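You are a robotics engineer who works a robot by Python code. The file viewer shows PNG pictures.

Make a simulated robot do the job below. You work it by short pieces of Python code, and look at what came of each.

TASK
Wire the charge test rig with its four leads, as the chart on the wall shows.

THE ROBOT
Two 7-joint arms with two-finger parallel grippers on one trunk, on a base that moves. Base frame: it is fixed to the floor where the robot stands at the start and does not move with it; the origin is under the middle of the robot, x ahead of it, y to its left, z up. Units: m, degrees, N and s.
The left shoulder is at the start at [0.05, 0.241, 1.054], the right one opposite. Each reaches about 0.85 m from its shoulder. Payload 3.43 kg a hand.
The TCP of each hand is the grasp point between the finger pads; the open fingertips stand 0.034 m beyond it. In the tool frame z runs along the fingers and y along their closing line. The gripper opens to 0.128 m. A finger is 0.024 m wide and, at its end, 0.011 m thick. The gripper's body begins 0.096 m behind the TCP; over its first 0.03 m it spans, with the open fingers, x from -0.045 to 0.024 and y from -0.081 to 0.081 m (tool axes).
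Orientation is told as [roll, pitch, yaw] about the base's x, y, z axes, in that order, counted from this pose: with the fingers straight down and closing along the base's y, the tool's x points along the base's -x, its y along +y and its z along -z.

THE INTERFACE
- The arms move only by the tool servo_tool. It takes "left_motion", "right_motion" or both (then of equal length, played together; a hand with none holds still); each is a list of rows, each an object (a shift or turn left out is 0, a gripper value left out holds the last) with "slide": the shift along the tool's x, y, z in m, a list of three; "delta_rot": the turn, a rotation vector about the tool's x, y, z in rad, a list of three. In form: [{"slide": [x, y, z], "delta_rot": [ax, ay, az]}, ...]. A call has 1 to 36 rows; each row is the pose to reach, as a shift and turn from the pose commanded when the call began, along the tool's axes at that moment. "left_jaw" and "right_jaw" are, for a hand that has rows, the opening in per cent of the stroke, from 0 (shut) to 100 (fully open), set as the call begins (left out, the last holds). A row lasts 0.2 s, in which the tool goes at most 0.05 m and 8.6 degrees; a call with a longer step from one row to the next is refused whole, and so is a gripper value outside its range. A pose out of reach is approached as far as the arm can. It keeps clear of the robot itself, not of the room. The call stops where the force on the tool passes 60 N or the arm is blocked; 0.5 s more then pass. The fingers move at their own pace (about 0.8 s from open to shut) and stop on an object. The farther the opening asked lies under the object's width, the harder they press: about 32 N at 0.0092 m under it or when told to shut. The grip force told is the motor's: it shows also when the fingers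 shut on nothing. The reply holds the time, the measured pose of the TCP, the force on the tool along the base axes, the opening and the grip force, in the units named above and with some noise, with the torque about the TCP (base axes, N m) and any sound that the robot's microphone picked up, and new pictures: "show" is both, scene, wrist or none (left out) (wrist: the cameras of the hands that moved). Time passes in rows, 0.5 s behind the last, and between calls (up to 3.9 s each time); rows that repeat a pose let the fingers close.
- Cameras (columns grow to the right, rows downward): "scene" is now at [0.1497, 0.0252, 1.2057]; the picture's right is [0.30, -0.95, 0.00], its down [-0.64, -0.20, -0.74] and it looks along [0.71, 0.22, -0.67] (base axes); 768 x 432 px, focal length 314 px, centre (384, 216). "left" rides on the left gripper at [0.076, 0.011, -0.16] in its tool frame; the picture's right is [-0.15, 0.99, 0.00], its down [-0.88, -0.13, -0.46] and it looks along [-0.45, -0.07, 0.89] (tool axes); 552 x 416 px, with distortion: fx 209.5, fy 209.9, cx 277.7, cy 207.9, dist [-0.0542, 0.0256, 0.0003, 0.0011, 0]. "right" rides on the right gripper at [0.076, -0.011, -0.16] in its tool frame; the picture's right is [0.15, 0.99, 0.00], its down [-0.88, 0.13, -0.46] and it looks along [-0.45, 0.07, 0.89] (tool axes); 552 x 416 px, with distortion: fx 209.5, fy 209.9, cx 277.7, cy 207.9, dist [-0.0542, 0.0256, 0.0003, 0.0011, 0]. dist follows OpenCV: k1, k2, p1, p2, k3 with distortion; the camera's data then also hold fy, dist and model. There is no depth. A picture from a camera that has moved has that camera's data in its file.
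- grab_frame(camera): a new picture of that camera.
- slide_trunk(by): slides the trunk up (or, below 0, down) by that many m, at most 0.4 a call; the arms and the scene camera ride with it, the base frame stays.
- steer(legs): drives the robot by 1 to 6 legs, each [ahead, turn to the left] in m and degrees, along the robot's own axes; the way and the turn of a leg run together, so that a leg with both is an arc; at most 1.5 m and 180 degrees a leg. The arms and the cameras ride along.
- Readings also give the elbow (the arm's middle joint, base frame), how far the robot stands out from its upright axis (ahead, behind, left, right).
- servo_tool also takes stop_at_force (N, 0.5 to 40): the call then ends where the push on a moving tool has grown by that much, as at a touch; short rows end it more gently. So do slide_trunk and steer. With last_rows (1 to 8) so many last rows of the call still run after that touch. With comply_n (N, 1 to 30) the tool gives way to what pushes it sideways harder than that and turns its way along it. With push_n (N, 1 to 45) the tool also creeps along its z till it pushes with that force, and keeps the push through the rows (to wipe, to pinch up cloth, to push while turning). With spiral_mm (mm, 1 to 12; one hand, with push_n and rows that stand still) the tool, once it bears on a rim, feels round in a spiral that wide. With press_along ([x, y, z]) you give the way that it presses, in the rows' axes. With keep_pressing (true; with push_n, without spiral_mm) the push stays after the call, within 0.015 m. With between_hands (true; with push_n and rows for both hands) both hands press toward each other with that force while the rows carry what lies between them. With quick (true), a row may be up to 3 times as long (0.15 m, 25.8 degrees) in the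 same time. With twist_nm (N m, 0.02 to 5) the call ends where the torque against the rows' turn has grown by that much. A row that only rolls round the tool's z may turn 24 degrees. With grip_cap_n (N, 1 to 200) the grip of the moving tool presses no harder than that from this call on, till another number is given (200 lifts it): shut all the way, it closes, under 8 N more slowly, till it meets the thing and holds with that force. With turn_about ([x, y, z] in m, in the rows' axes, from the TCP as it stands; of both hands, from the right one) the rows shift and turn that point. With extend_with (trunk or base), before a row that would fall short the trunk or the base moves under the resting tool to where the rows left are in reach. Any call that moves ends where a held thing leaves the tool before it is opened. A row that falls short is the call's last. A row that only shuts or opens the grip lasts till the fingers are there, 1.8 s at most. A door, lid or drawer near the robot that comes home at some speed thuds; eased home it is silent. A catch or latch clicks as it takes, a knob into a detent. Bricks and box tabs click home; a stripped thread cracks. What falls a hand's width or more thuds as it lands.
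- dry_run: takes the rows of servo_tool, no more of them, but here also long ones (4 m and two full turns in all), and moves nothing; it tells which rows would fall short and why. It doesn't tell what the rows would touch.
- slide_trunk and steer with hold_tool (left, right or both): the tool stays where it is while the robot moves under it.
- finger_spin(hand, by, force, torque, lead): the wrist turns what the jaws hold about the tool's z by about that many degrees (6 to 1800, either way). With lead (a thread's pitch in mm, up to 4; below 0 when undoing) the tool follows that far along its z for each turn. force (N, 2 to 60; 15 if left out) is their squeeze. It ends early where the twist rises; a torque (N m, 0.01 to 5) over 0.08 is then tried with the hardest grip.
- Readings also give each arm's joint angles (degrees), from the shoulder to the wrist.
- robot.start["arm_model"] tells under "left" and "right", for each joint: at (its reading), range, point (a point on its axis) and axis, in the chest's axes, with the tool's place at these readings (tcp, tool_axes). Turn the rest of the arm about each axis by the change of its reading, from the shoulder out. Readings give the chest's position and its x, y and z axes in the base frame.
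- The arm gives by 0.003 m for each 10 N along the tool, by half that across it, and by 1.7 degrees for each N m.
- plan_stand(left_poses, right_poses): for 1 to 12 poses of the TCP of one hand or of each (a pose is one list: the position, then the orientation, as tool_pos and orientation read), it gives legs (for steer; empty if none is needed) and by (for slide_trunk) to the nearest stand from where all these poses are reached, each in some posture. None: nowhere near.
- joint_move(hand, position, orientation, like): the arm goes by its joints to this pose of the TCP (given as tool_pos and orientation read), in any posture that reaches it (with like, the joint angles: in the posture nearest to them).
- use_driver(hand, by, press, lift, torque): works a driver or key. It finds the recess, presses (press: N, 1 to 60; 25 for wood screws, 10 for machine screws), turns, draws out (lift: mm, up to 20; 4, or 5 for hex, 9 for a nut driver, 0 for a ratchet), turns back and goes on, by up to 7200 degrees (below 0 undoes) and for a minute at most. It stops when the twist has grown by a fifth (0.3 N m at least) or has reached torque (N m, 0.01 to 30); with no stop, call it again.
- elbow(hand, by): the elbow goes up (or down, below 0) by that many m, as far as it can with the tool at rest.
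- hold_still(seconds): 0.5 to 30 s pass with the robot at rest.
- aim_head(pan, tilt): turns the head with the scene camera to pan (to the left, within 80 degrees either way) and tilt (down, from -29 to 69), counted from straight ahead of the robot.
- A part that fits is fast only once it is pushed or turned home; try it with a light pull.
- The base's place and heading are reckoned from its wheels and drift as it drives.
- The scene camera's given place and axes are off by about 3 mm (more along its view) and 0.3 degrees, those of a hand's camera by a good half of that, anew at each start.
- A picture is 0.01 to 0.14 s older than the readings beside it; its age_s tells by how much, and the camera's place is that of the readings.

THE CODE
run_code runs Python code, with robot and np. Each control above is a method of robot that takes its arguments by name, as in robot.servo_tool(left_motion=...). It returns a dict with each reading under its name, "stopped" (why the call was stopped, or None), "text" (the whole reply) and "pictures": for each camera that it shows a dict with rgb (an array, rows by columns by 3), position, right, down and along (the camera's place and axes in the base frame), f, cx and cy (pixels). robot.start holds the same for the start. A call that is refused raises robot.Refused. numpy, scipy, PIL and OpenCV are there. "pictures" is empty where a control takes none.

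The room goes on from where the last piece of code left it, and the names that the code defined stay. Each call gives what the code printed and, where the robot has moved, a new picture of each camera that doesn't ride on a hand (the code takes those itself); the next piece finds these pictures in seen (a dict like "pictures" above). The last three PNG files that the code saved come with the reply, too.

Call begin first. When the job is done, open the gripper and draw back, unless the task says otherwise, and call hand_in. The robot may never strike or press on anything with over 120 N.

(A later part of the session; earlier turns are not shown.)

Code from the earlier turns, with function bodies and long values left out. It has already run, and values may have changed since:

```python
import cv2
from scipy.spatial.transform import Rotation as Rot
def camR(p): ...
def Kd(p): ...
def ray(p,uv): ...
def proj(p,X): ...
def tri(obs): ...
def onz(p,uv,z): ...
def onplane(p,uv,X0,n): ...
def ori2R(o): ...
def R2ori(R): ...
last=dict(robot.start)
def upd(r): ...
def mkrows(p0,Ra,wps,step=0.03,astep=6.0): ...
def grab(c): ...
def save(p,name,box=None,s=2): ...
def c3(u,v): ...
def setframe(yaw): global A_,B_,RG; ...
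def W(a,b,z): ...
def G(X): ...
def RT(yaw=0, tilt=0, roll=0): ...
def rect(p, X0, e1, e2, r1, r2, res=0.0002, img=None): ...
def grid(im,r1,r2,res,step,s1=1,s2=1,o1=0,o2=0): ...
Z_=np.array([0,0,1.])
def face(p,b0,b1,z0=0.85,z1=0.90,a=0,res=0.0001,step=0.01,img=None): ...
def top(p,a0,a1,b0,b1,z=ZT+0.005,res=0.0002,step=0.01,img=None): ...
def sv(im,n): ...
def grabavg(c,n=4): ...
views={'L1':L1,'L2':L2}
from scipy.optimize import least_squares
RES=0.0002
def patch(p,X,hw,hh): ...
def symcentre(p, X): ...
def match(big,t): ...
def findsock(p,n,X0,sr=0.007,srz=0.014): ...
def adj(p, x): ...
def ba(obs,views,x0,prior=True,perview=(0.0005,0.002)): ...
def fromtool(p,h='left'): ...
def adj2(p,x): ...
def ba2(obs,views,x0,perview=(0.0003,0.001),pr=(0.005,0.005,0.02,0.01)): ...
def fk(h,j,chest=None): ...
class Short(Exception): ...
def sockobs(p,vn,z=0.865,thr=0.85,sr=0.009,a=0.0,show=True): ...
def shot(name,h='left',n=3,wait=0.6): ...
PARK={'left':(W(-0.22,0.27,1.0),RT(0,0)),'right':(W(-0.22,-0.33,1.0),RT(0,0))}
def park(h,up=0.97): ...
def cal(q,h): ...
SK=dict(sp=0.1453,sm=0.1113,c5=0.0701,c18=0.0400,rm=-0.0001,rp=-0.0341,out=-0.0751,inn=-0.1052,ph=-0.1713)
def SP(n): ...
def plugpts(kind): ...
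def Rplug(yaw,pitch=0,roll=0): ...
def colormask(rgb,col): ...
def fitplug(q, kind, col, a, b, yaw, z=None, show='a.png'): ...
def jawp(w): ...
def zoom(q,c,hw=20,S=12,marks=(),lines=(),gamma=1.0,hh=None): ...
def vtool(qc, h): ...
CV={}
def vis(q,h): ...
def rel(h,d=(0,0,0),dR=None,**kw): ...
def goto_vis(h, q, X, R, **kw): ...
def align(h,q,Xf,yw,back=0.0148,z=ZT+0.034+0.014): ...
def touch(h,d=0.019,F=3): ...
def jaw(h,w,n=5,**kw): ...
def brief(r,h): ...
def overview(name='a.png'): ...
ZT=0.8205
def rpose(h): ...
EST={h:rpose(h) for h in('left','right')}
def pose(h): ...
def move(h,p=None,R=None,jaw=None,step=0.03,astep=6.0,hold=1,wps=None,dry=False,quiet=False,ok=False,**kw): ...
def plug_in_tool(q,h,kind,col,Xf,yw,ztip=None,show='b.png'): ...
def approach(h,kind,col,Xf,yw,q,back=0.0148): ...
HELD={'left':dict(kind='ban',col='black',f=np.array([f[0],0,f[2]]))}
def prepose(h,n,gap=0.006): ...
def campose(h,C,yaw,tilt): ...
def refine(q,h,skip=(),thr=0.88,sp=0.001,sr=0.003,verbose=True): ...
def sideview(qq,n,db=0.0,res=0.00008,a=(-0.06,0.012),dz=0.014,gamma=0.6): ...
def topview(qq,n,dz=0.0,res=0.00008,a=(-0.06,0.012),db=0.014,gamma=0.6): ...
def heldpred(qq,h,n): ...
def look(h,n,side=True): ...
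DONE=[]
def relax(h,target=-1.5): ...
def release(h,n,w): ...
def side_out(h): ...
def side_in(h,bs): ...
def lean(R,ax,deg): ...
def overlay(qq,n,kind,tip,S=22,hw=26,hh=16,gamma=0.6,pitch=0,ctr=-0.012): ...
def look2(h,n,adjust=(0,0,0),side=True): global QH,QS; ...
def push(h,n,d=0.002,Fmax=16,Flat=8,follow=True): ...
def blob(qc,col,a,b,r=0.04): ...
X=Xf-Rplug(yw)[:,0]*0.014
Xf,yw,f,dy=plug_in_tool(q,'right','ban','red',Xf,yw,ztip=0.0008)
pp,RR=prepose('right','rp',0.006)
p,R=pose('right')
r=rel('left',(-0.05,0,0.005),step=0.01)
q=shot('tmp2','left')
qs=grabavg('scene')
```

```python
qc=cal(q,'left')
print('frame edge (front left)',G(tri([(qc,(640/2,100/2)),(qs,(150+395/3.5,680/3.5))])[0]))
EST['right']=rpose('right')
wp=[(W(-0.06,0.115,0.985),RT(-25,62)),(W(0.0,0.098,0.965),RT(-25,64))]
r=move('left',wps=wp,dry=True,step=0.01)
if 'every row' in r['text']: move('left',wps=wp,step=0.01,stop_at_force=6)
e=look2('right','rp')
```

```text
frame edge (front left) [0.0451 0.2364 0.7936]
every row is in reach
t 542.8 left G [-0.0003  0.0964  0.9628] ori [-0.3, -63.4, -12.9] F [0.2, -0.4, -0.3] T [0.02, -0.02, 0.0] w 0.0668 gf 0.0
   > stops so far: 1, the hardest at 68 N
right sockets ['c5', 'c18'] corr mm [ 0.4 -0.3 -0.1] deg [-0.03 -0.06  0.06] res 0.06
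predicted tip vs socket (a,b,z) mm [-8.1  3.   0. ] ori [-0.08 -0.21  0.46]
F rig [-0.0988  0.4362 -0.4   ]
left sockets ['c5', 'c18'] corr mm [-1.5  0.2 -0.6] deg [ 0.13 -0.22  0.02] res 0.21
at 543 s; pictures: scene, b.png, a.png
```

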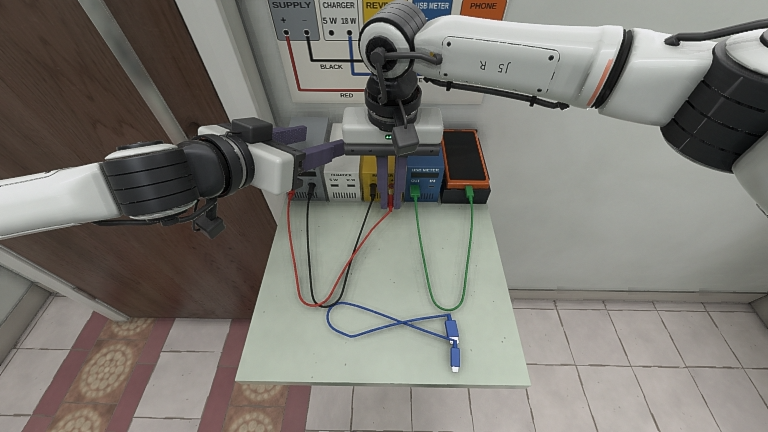

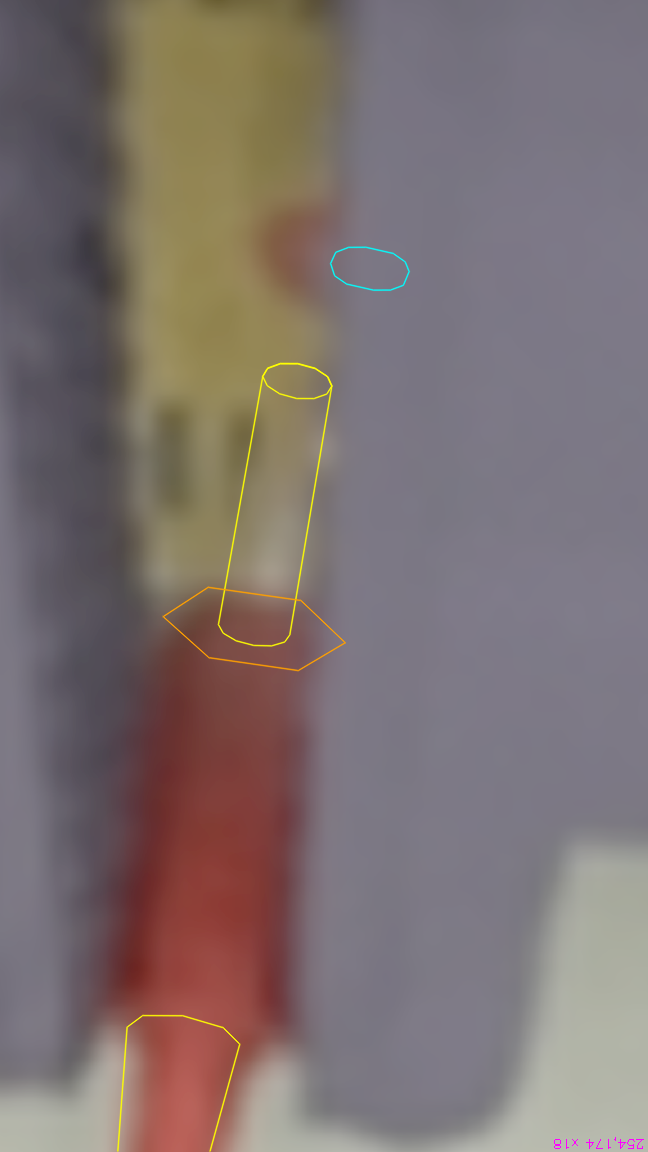

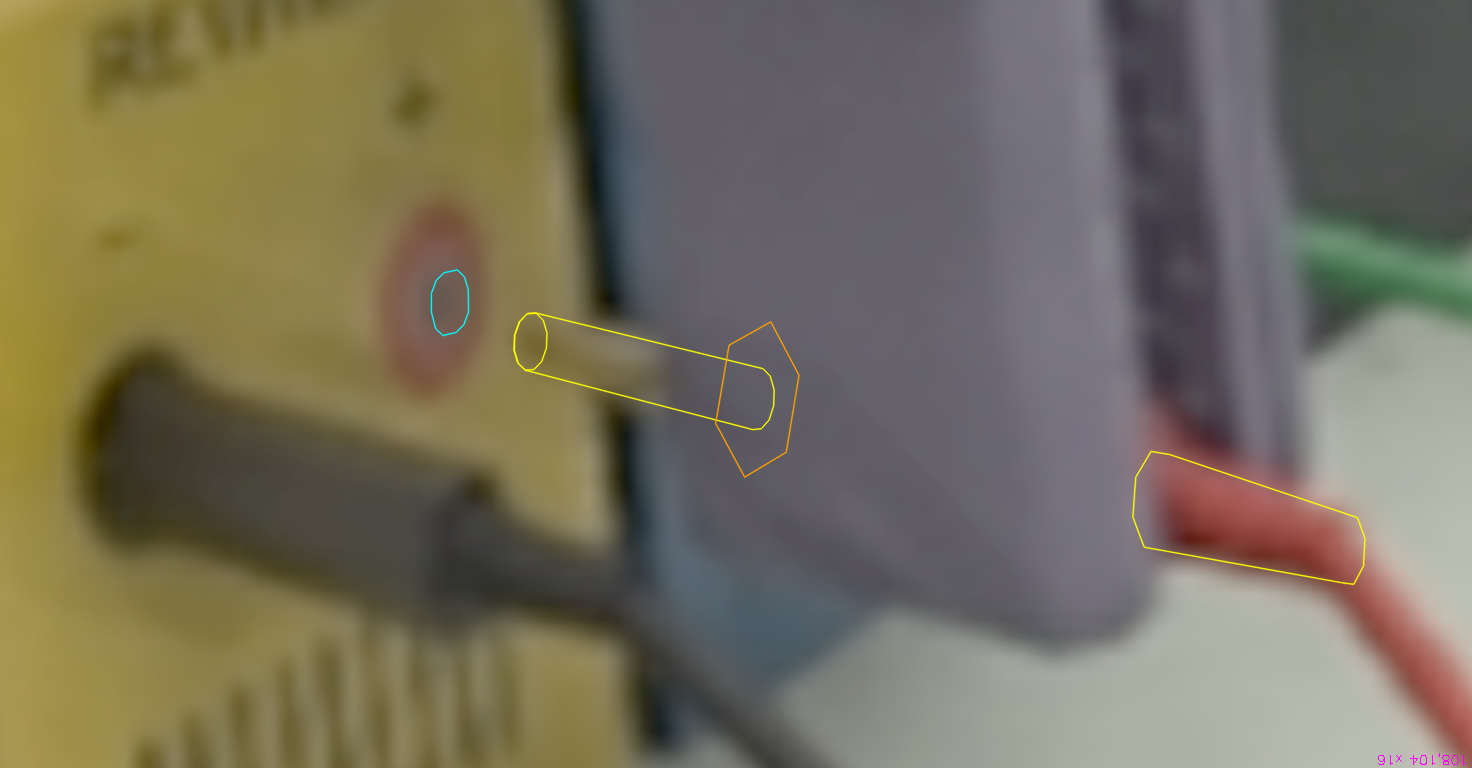

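```python
_d=list(DONE)
refL=refine({k:v for k,v in views['M1'].items() if k!='tool'},'left');refR=refine({k:v for k,v in views['R1'].items() if k!='tool'},'right')
LM={'lsup1':(-0.0001,0.147,0.9025,refL),'lsup2':(-0.0001,0.111,0.9025,refL),'lch1':(-0.0003,0.066,0.889,refL),'lch2':(-0.0003,0.045,0.889,refL),'l5w':(-0.0003,0.070,0.877,refL),'l18':(-0.0003,0.040,0.877,refL),
    'lrv1':(0.0003,-0.006,0.889,refR),'lrv2':(0.0002,-0.028,0.889,refR),'lout':(-0.0001,-0.075,0.878,refR),'lin':(0,-0.105,0.878,refR),'lum1':(0,-0.075,0.9025,refR),'lum2':(0,-0.104,0.9025,refR)}
LT={k:cv2.GaussianBlur(patch(v[3],W(*v[:3]),0.011,0.0055).astype(np.float32),(0,0),2.0) for k,v in LM.items()}
def findlm(p,k,sr=0.004,srz=0.006):
    X0=W(*LM[k][:3]);uv=proj(p,X0);H,Wd=p['rgb'].shape[:2]
    if not(14<uv[0]<Wd-14 and 10<uv[1]<H-10) or (X0-p['position'])@p['along']<0.05: return None,0
    big=patch(p,X0,0.011+sr,0.0055+srz).astype(np.float32);d,s=match(big,LT[k]);return X0-B_*d[0]*RES-Z_*d[1]*RES,s
def refine(q,h,skip=(),thr=0.88,sp=0.0012,sr=0.003,verbose=True):
    qc=cal(q,h)
    if 'tool' in q:
        t,R=q['tool'];c,Rc=CV[h];qt=dict(qc);qt['position']=0.5*qc['position']+0.5*(t+R@c)
        Rn=Rot.from_matrix(np.array([camR(qc),R@Rc])).mean([0.5,0.5]).as_matrix();qt['right'],qt['down'],qt['along']=Rn.T;qc=qt
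    ob=[]
    for n in SK:
        if n in skip: continue
        X,s=findsock(qc,n,SP(n),sr=0.004,srz=0.008)
        if X is not None and s>thr: ob.append((n,proj(qc,X),SP(n)))
    for k in LM:
        X,s=findlm(qc,k)
        if X is not None and s>0.8: ob.append((k,proj(qc,X),W(*LM[k][:3])))
    if not ob: print('no sockets');return qc
    for it in range(3):
        Ps=np.array([o[2] for o in ob]);uv=np.array([o[1] for o in ob])
        f=lambda x: np.r_[((np.atleast_2d(proj(adj(qc,x),Ps))-uv)/0.15).ravel(),x[:3]/sp,x[3:]/sr]
        s=least_squares(f,np.zeros(6),x_scale=1e-3,loss='soft_l1',f_scale=2)
        rr=np.linalg.norm(s.fun[:-6].reshape(-1,2),axis=1)*0.15
        if rr.max()>0.6 and len(ob)>2: ob.pop(int(rr.argmax()))
        else: break
    qq=adj(qc,s.x)
    if verbose: print(h,[o[0] for o in ob],'corr mm',np.round((qq['position']-qc['position'])@RG*1e3,1),'deg',np.round(np.degrees(s.x[3:]),2),'res',np.round(rr.max(),2))
    return qq
rel('right',(0.003,-0.0028,0),dR=Rot.from_euler('z',-0.4,degrees=True).as_matrix(),step=0.002,quiet=True)
e=look2('right','rp')
```

```text
left sockets ['sp', 'sm', 'c5', 'c18', 'rm', 'rp', 'out', 'inn', 'ph'] corr mm [0.2 0.6 1. ] deg [-0.11 -0.02  0.06] res 0.22
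right sockets ['sp', 'sm', 'c5', 'c18', 'rm', 'rp', 'out', 'inn', 'ph'] corr mm [-0.6 -0.4 -0.6] deg [ 0.1  -0.02  0.09] res 0.12
right ['c5', 'c18', 'lch1', 'lch2', 'l5w', 'l18', 'lin', 'lum1', 'lum2'] corr mm [-0.1  0.9 -0.2] deg [-0.07 -0.07  0.21] res 0.22
predicted tip vs socket (a,b,z) mm [-5.   0.8 -0.2] ori [-0.02 -0.21 -0.12]
F rig [ 0.0239  0.0971 -0.3   ]
left ['c5', 'c18', 'lsup1', 'lsup2', 'lch1', 'lch2', 'l5w', 'l18', 'lrv1', 'lrv2'] corr mm [-1.8  0.8 -0.1] deg [ 0.08 -0.27  0.11] res 0.31
at 545 s; pictures: scene, b.png, a.png
```

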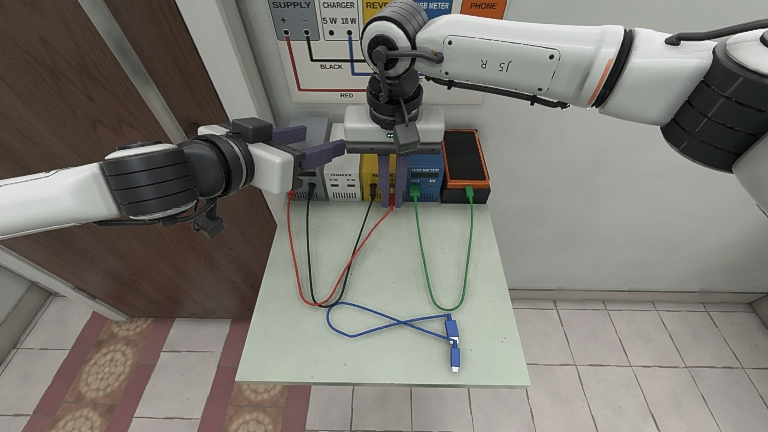

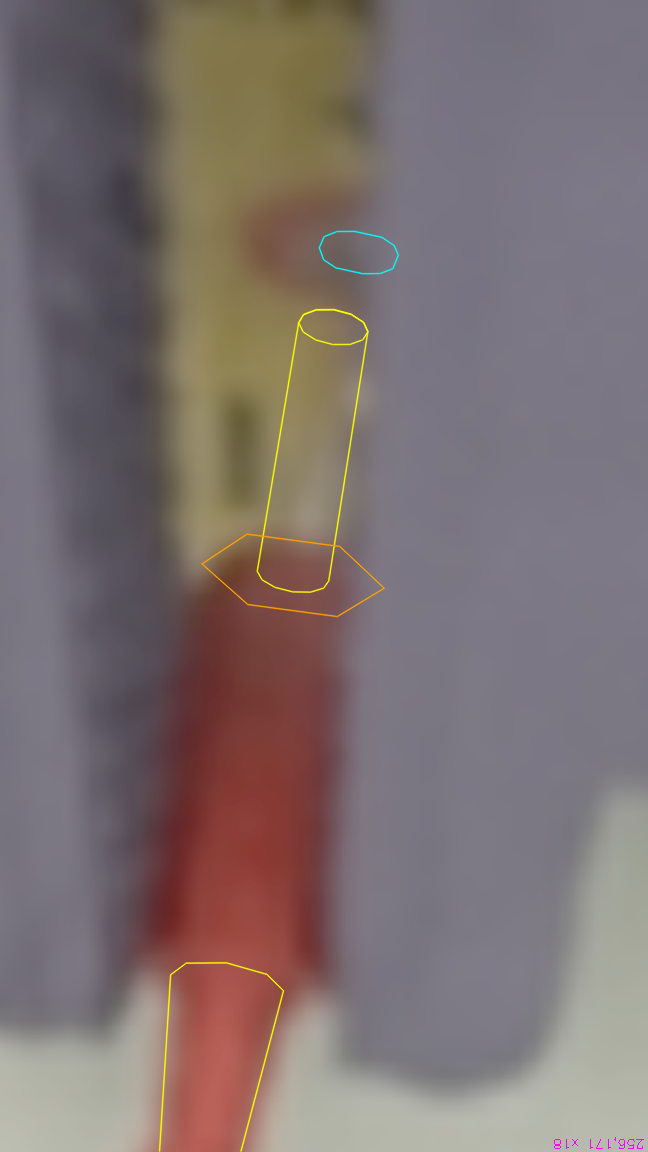

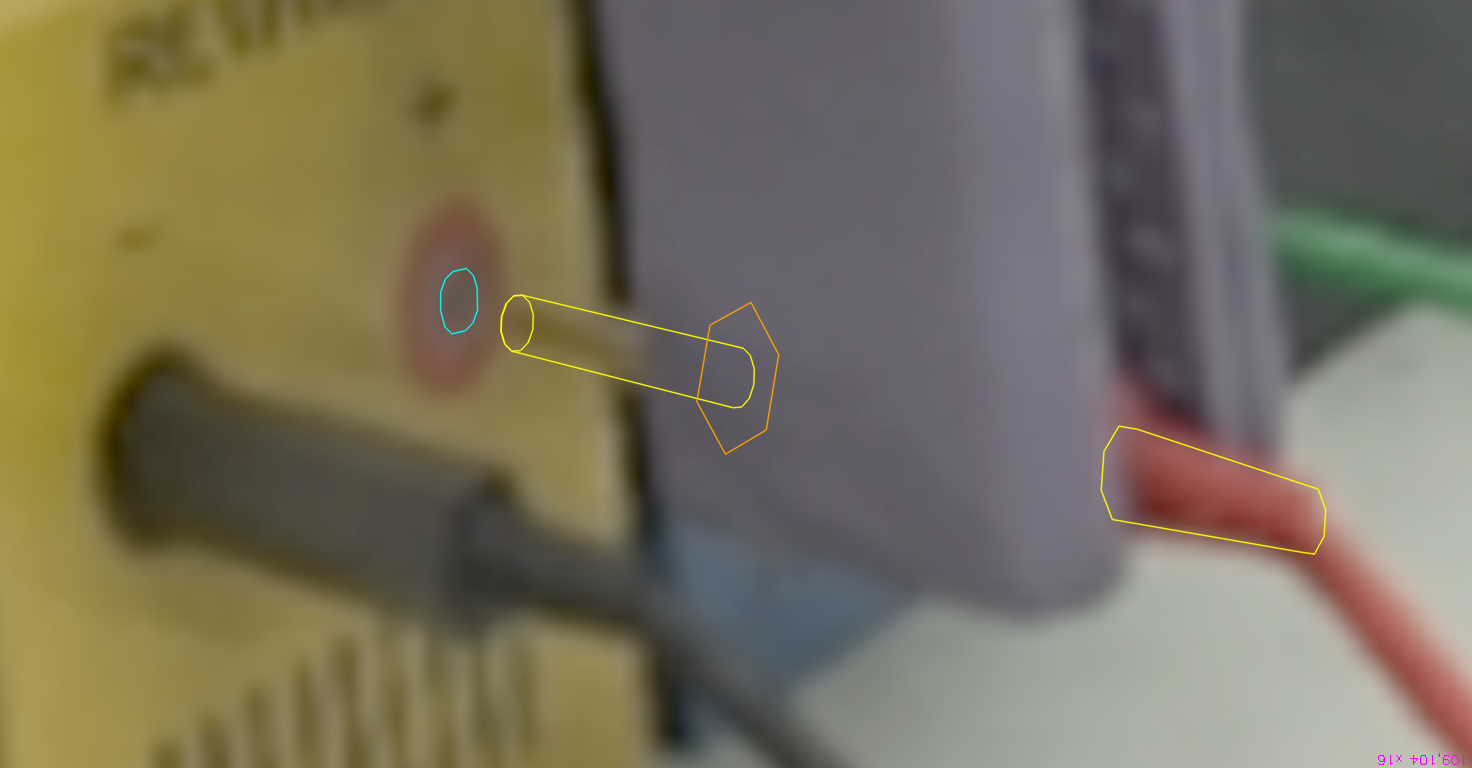

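```python
rel('right',(0.0025,-0.0008,0.0003),step=0.002,quiet=True)
F,s_=push('right',4,0.002,7,5)
e=look2('right','rp')
if e[0]>0.0025 and F[0]>-7:
    F,s_=push('right',12,0.0018,14,8)
    e=look2('right','rp')
```

```text
0 [-0.0312 -0.035   0.8946] [-0.2  0.  -0.1] []
1 [-0.0286 -0.0338  0.8939] [-0.2  0.6 -0.9] []
2 [-0.0279 -0.0339  0.8944] [-1.5  2.  -0.4] []
3 [-0.0261 -0.0333  0.8939] [-1.   2.5  1. ] []
right ['c5', 'c18', 'lch1', 'lch2', 'l5w', 'l18', 'lin', 'lum1', 'lum2'] corr mm [-0.8  0.9 -0.4] deg [-0.02 -0.08  0.12] res 0.23
predicted tip vs socket (a,b,z) mm [3.8 0.1 0.1] ori [ 0.11 -0.1  -0.03]
F rig [-1.6117  2.6613 -0.8   ]
left ['c5', 'c18', 'lsup1', 'lsup2', 'lch1', 'lch2', 'l5w', 'l18'] corr mm [-1.8  0.9 -0.1] deg [ 0.05 -0.28  0.1 ] res 0.29
0 [-0.0235 -0.0335  0.8946] [-2.   2.5  0.3] []
1 [-0.0232 -0.0337  0.8953] [-2.3  2.8  0.9] []
2 [-0.0219 -0.0336  0.894 ] [-2.7  0.6  0.6] []
3 [-0.0211 -0.0337  0.895 ] [-5.3  0.3  0.4] []
4 [-0.0193 -0.0332  0.8964] [-7.5 -0.2  1.4] []
5 [-0.0187 -0.0331  0.8947] [-10.3   1.    0.8] []
6 [-0.0162 -0.0332  0.8942] [-8.2  0.6  1.8] []
7 [-0.0137 -0.0334  0.8953] [-7.2  0.3  0.4] ['heard: snap']
8 [-0.0134 -0.0334  0.8954] [-12.7   0.4   0.7] []
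9 [-0.0132 -0.0334  0.8955] [-16.1  -0.8  -0.9] []
right ['c5', 'c18', 'lch1', 'lch2', 'l5w', 'l18', 'lout', 'lin', 'lum1', 'lum2'] corr mm [-1.4  0.8 -0.5] deg [ 0.1  -0.05  0.11] res 0.26
predicted tip vs socket (a,b,z) mm [15.9  0.3 -0.1] ori [-0.09  0.95  0.06]
F rig [-16.6115  -0.5536   0.4   ]
left ['c5', 'c18', 'lsup1', 'lsup2', 'lch1', 'lch2', 'l5w', 'l18'] corr mm [-1.9  0.8  0.3] deg [ 0.06 -0.33  0.13] res 0.26
at 566 s; pictures: scene, b.png, a.png
```

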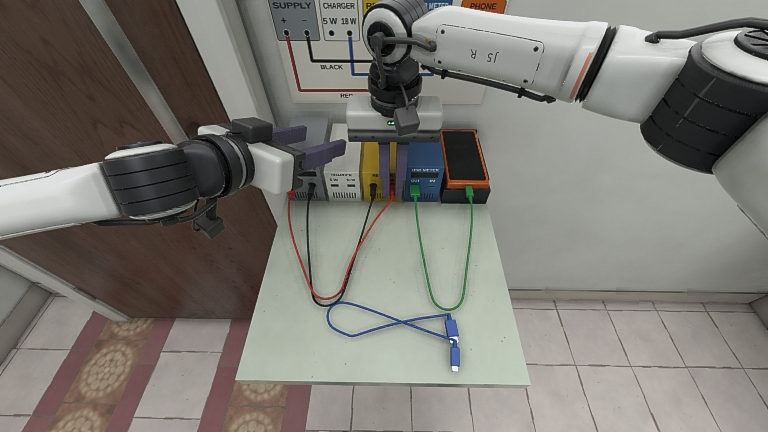

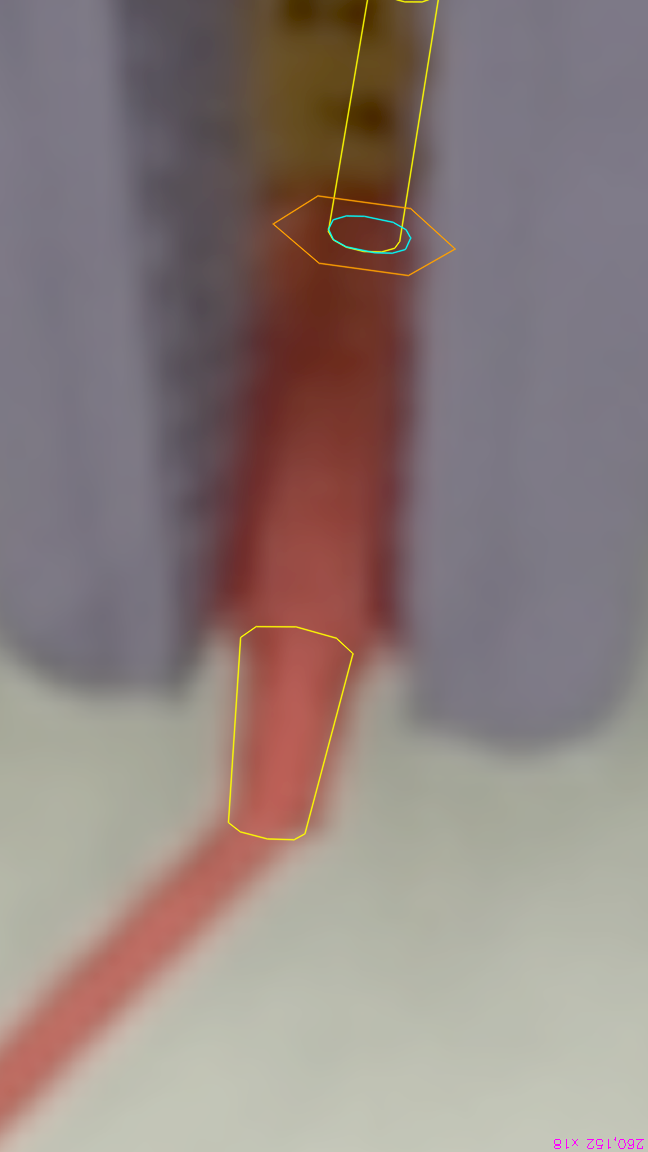

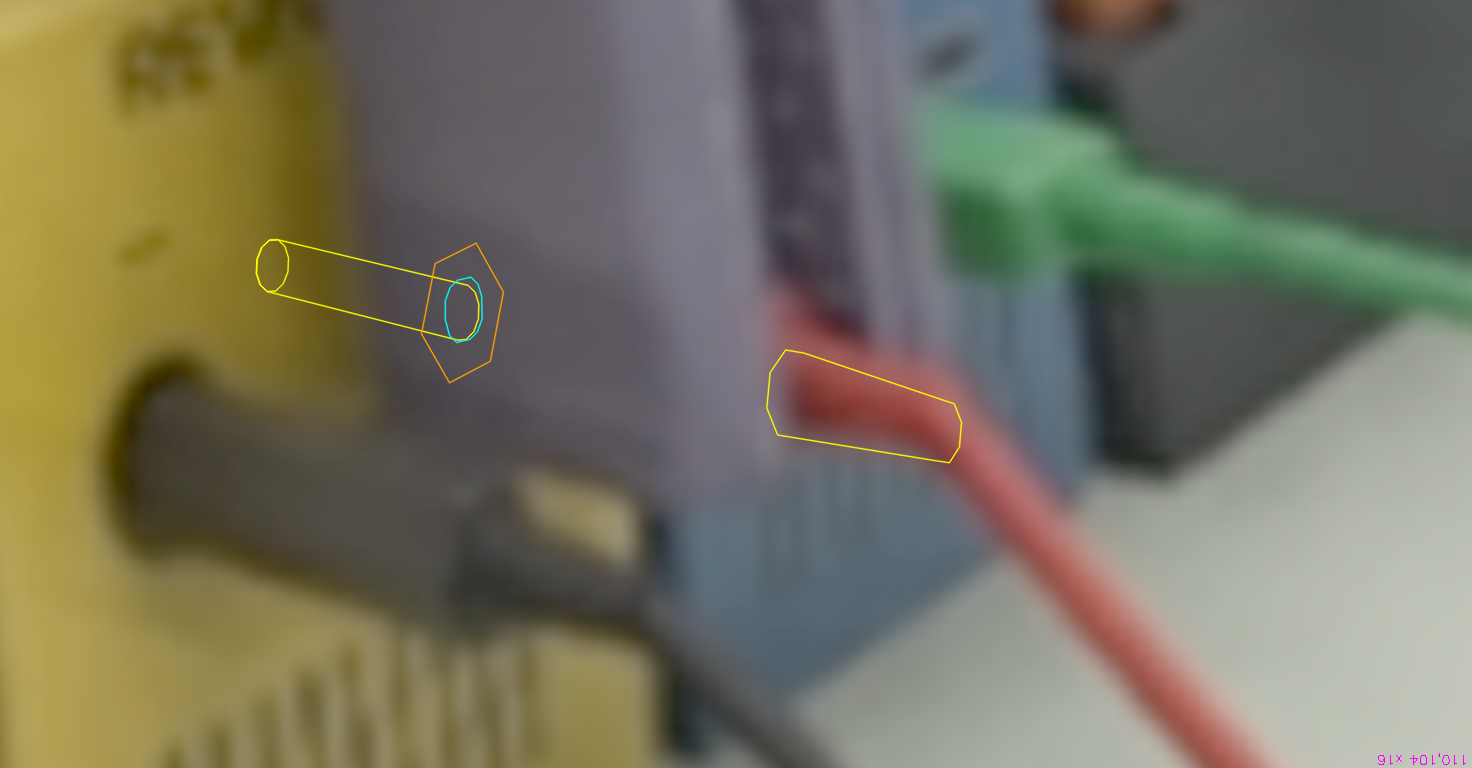

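```python
release('right','rp',0.016)
rel('right',(-0.02,-0.02,0.04),quiet=True)
QS=refine(shot('tmp2','left'),'left',skip=DONE);sv(np.ascontiguousarray(overlay(QS,'rp','ban',(0.016,0,0),S=12,hw=50,hh=26,ctr=-0.02)),'c.png')
wp=[(W(-0.08,0.11,1.0),RT(-20,50)),(W(-0.16,0.18,1.01),RT(-8,20)),PARK['left']]
r=move('left',wps=wp,dry=True,step=0.02)
if 'every row' in r['text']: move('left',wps=wp,step=0.02,quiet=True)
wp=[(W(-0.15,-0.11,0.97),RT(-80)),(W(-0.25,-0.12,0.95),RT(-170)),(W(-0.27,-0.118,0.90),RT(-183))]
r=move('right',wps=wp,dry=True,astep=7)
if 'every row' in r['text']: move('right',wps=wp,astep=7,jaw=jawp(0.020))
q=shot('tmp','right');save(q,'b.png',s=2)
sv(top(cal(q,'right'),-0.32,-0.18,-0.19,-0.03,z=ZT+0.004,res=0.00015),'a.png')
```

```text
relax [-5.4 -0.1  0.1] [-2.6  0.2  0.3]
t 568.7 right G [-0.0126 -0.0329  0.8951] ori [0.0, -0.3, 13.8] F [-0.3, 0.4, -0.4] T [0.03, -0.05, 0.01] w 0.0162 gf 0.1
   > stops so far: 1, the hardest at 68 N
t 570.5 right G [-0.0166 -0.0328  0.9243] ori [0.0, -0.3, 13.8] F [0.2, -0.3, -0.2] T [-0.02, -0.01, 0.02] w 0.0162 gf 0.1
   > stops so far: 1, the hardest at 68 N
left ['c5', 'c18', 'lsup1', 'lsup2', 'lch1', 'lch2', 'l5w', 'l18', 'lrv1', 'lrv2'] corr mm [-2.1  0.5  0.7] deg [ 0.09 -0.26  0.15] res 0.29
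every row is in reach
right hand would fall short: row 27, 28 (row 27: joint 7 at its end (1 is at the shoulder); short by 0.006 m and 79.0 degrees; another posture of the arm reaches the last pose; with extend_with the robot looks for a place from which the rows are in reach)
at 576 s; pictures: scene, c.png, b.png, a.png
```

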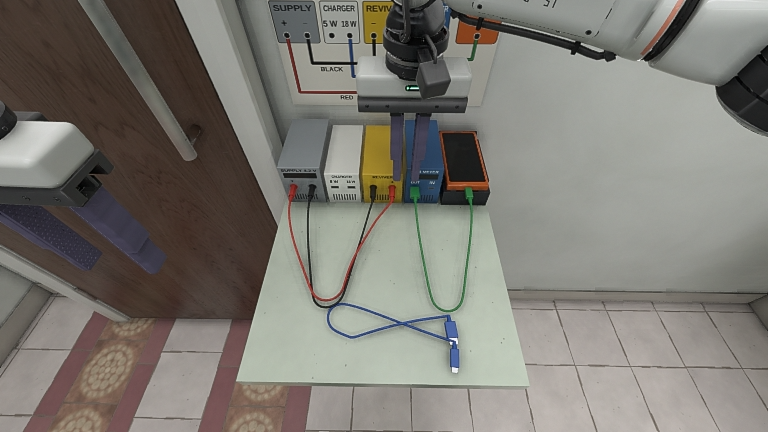

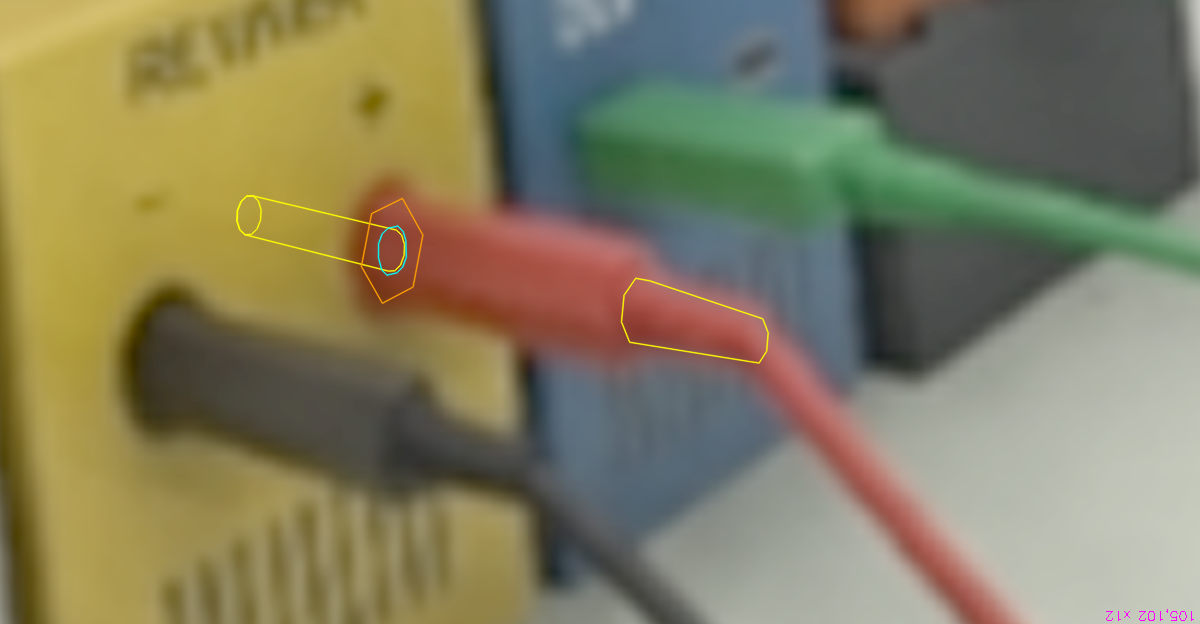

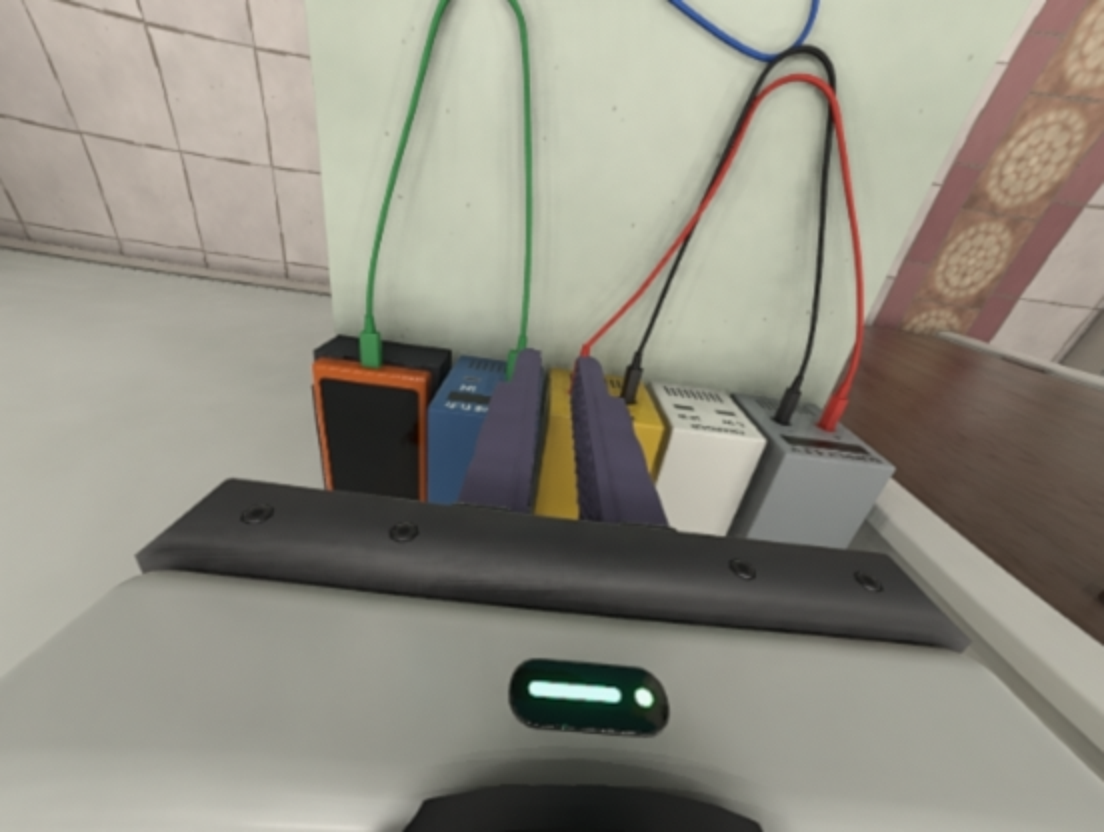

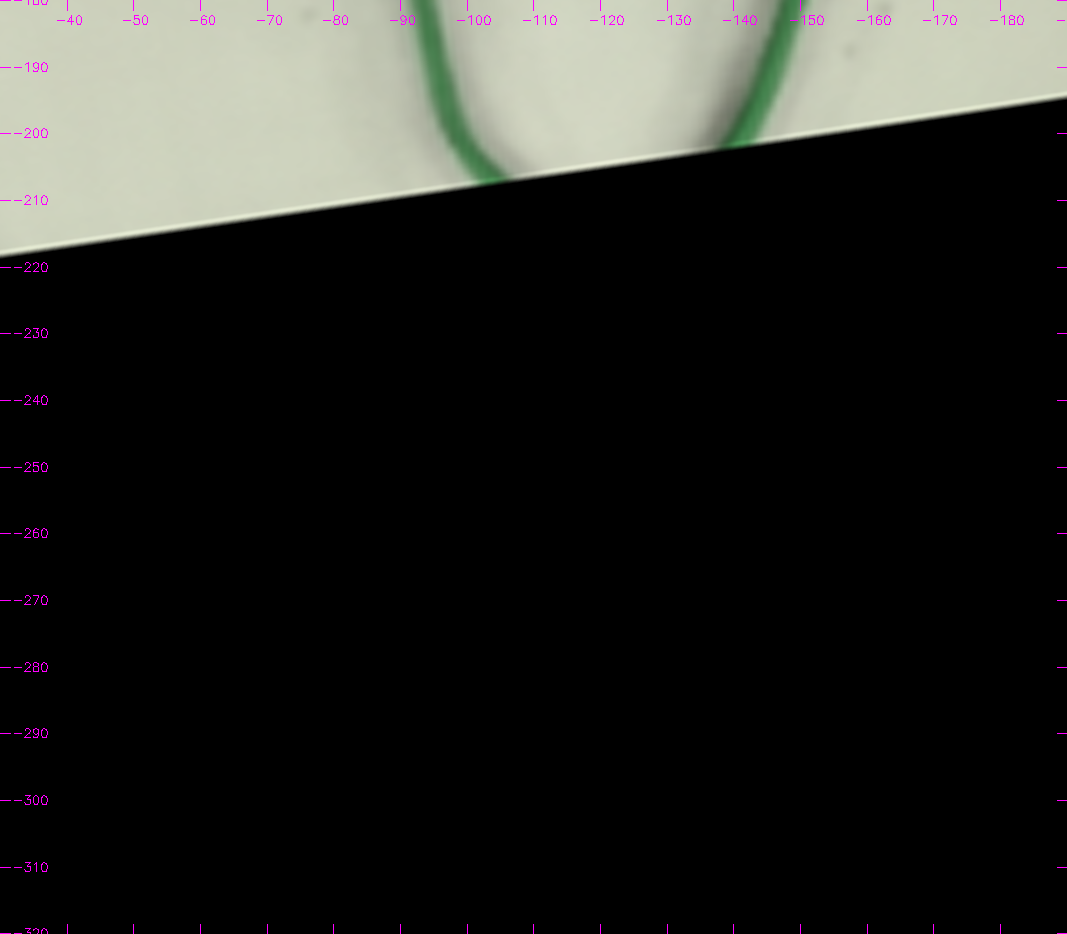

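```python
def safe(h,wps,**kw):
    k2={k:v for k,v in kw.items() if k in('step','astep')}
    p0,Ra=pose(h)
    assert all(np.linalg.norm(Rot.from_matrix(Ra.T@w[1]).as_rotvec())<np.radians(165) for w in wps)
    r=move(h,wps=wps,dry=True,**k2)
    if 'every row' not in r['text']: raise Short('dry')
    return move(h,wps=wps,**kw)
safe('right',[(W(-0.15,-0.11,0.97),RT(-90))],astep=7,jaw=jawp(0.020),quiet=True)
safe('right',[(W(-0.25,-0.12,0.95),RT(-170)),(W(-0.27,-0.118,0.90),RT(-183))],astep=7)
print(last['right_joint angles'])
q=shot('tmp','right');save(q,'b.png',s=2)
sv(top(cal(q,'right'),-0.32,-0.18,-0.19,-0.03,z=ZT+0.004,res=0.00015),'a.png')
```

```text
every row is in reach
every row is in reach
t 582.9 right G [-0.2714 -0.1177  0.898 ] ori [0.1, 0.2, -169.1] F [-0.8, -0.4, -0.2] T [-0.03, 0.02, 0.01] w 0.0202 gf 0.1
   > stops so far: 1, the hardest at 68 N
[99.5, 30.9, -101.5, 136.7, -89.4, 79.6, 108.9]
at 583 s; pictures: scene, b.png, a.png
```

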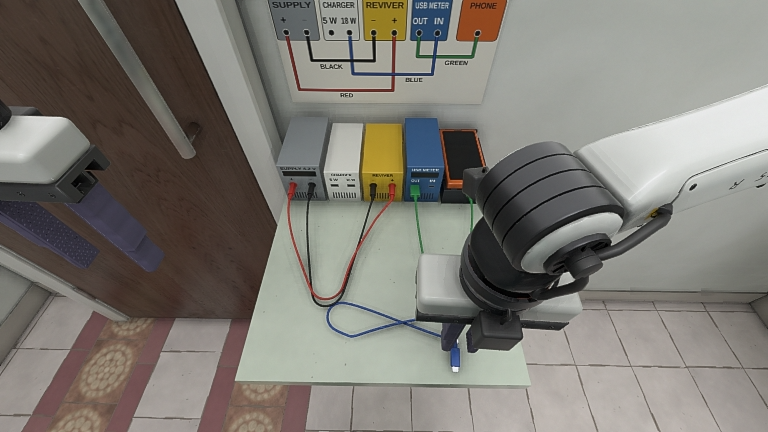

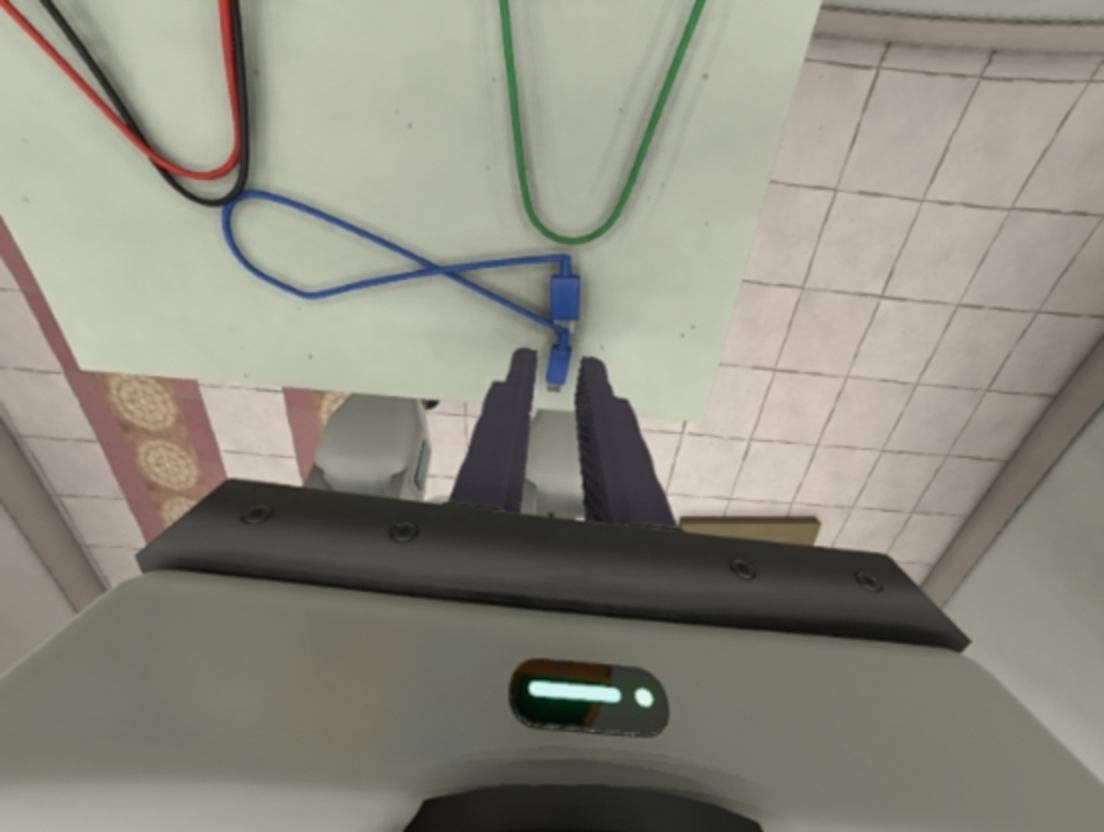

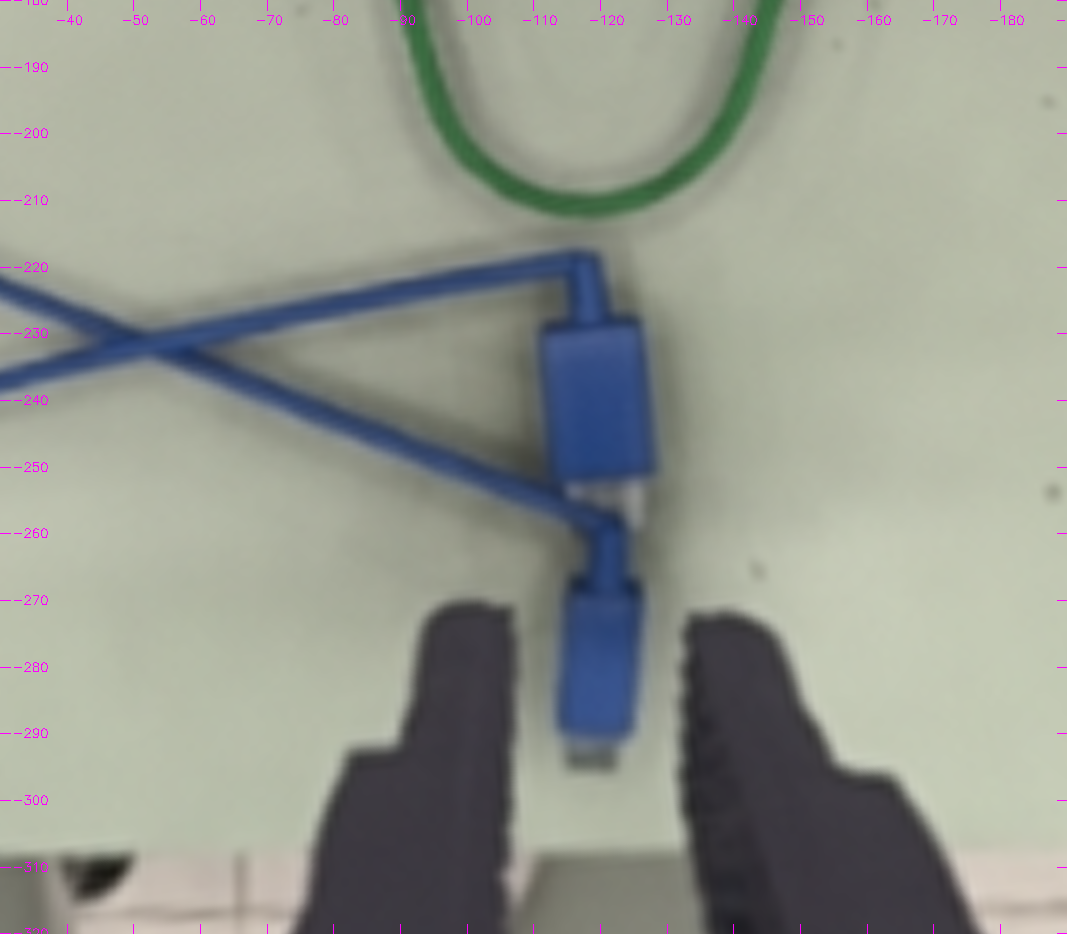

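```python
Xf,yw=fitplug(cal(q,'right'),'C','blue',-0.279,-0.120,-183,z=ZT+0.005,show='a.png')
Xf,yw=approach('right','C','blue',Xf,yw,q,back=0.0115)
rel('right',(0,0,0.0006),quiet=True)
jaw('right',0.0)
p,R=pose('right')
safe('right',[(p+Z_*0.012-A_*0.004,R),(W(-0.281,-0.15,0.868),RT(-130)),(W(-0.277,-0.168,0.864),RT(-92))],step=0.005,astep=4)
r=rel('right',(0,0,-0.012),step=0.001,hold=0,stop_at_force=2.5)
jaw('right',0.018)
rel('right',(0,0,0.045),step=0.01,quiet=True)
safe('right',[(W(-0.238,-0.12,0.90),RT(-176))],astep=7,jaw=jawp(0.022))
q=shot('tmp','right');save(q,'b.png',s=2)
sv(top(cal(q,'right'),-0.32,-0.18,-0.21,-0.03,z=ZT+0.004,res=0.00015),'a.png')
```

```text
plug front [-0.2888 -0.1191  0.8255] yaw -183.6 centre [-0.2778 -0.1198  0.8255]
plug front [-0.2893 -0.1194  0.8237] yaw -185.1 centre [-0.2783 -0.1203  0.8237]
  front in tool [-0.0137 -0.0014  0.0428] dyaw -1.2
t 589.7 right G [-0.2754 -0.1208  0.8543] ori [-0.1, 0.1, -170.1] F [-0.4, -0.6, -0.2] T [-0.02, 0.02, 0.0] w 0.0202 gf 0.1
   > stops so far: 1, the hardest at 68 N
   > stopped in row 20 (right hand): the force on the tool changed by as much as was asked; the commanded pose now lies on the row's line, as far along as the tool got
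t 591.7 right G [-0.2762 -0.1215  0.8537] ori [-0.1, 0.1, -170.1] F [0.6, -0.1, 0.0] T [0.0, 0.01, -0.01] w 0.011 gf 32.5
   > stops so far: 1, the hardest at 68 N
every row is in reach
t 597.5 right G [-0.278  -0.1696  0.8637] ori [0.3, 0.2, -77.9] F [0.0, 0.3, -0.8] T [0.01, 0.0, 0.02] w 0.0109 gf 31.6
   > stops so far: 1, the hardest at 68 N
t 600.6 right G [-0.277  -0.168   0.8538] ori [0.3, 0.2, -78.0] F [0.7, 0.3, 0.2] T [0.03, 0.02, 0.01] w 0.0109 gf 31.7
   > stops so far: 1, the hardest at 68 N
   > stopped in row 13 (right hand): the force on the tool changed by as much as was asked; the commanded pose now lies on the row's line, as far along as the tool got
t 602.0 right G [-0.2765 -0.1684  0.8545] ori [0.3, 0.2, -78.0] F [0.0, 1.0, 0.5] T [0.0, 0.01, -0.03] w 0.0179 gf 0.0
   > stops so far: 1, the hardest at 68 N
every row is in reach
t 606.3 right G [-0.2362 -0.1204  0.9003] ori [0.3, 0.0, -162.5] F [0.4, 0.3, 0.5] T [0.03, 0.03, -0.05] w 0.0219 gf 0.0
   > stops so far: 1, the hardest at 68 N
at 607 s; pictures: scene, b.png, a.png
```

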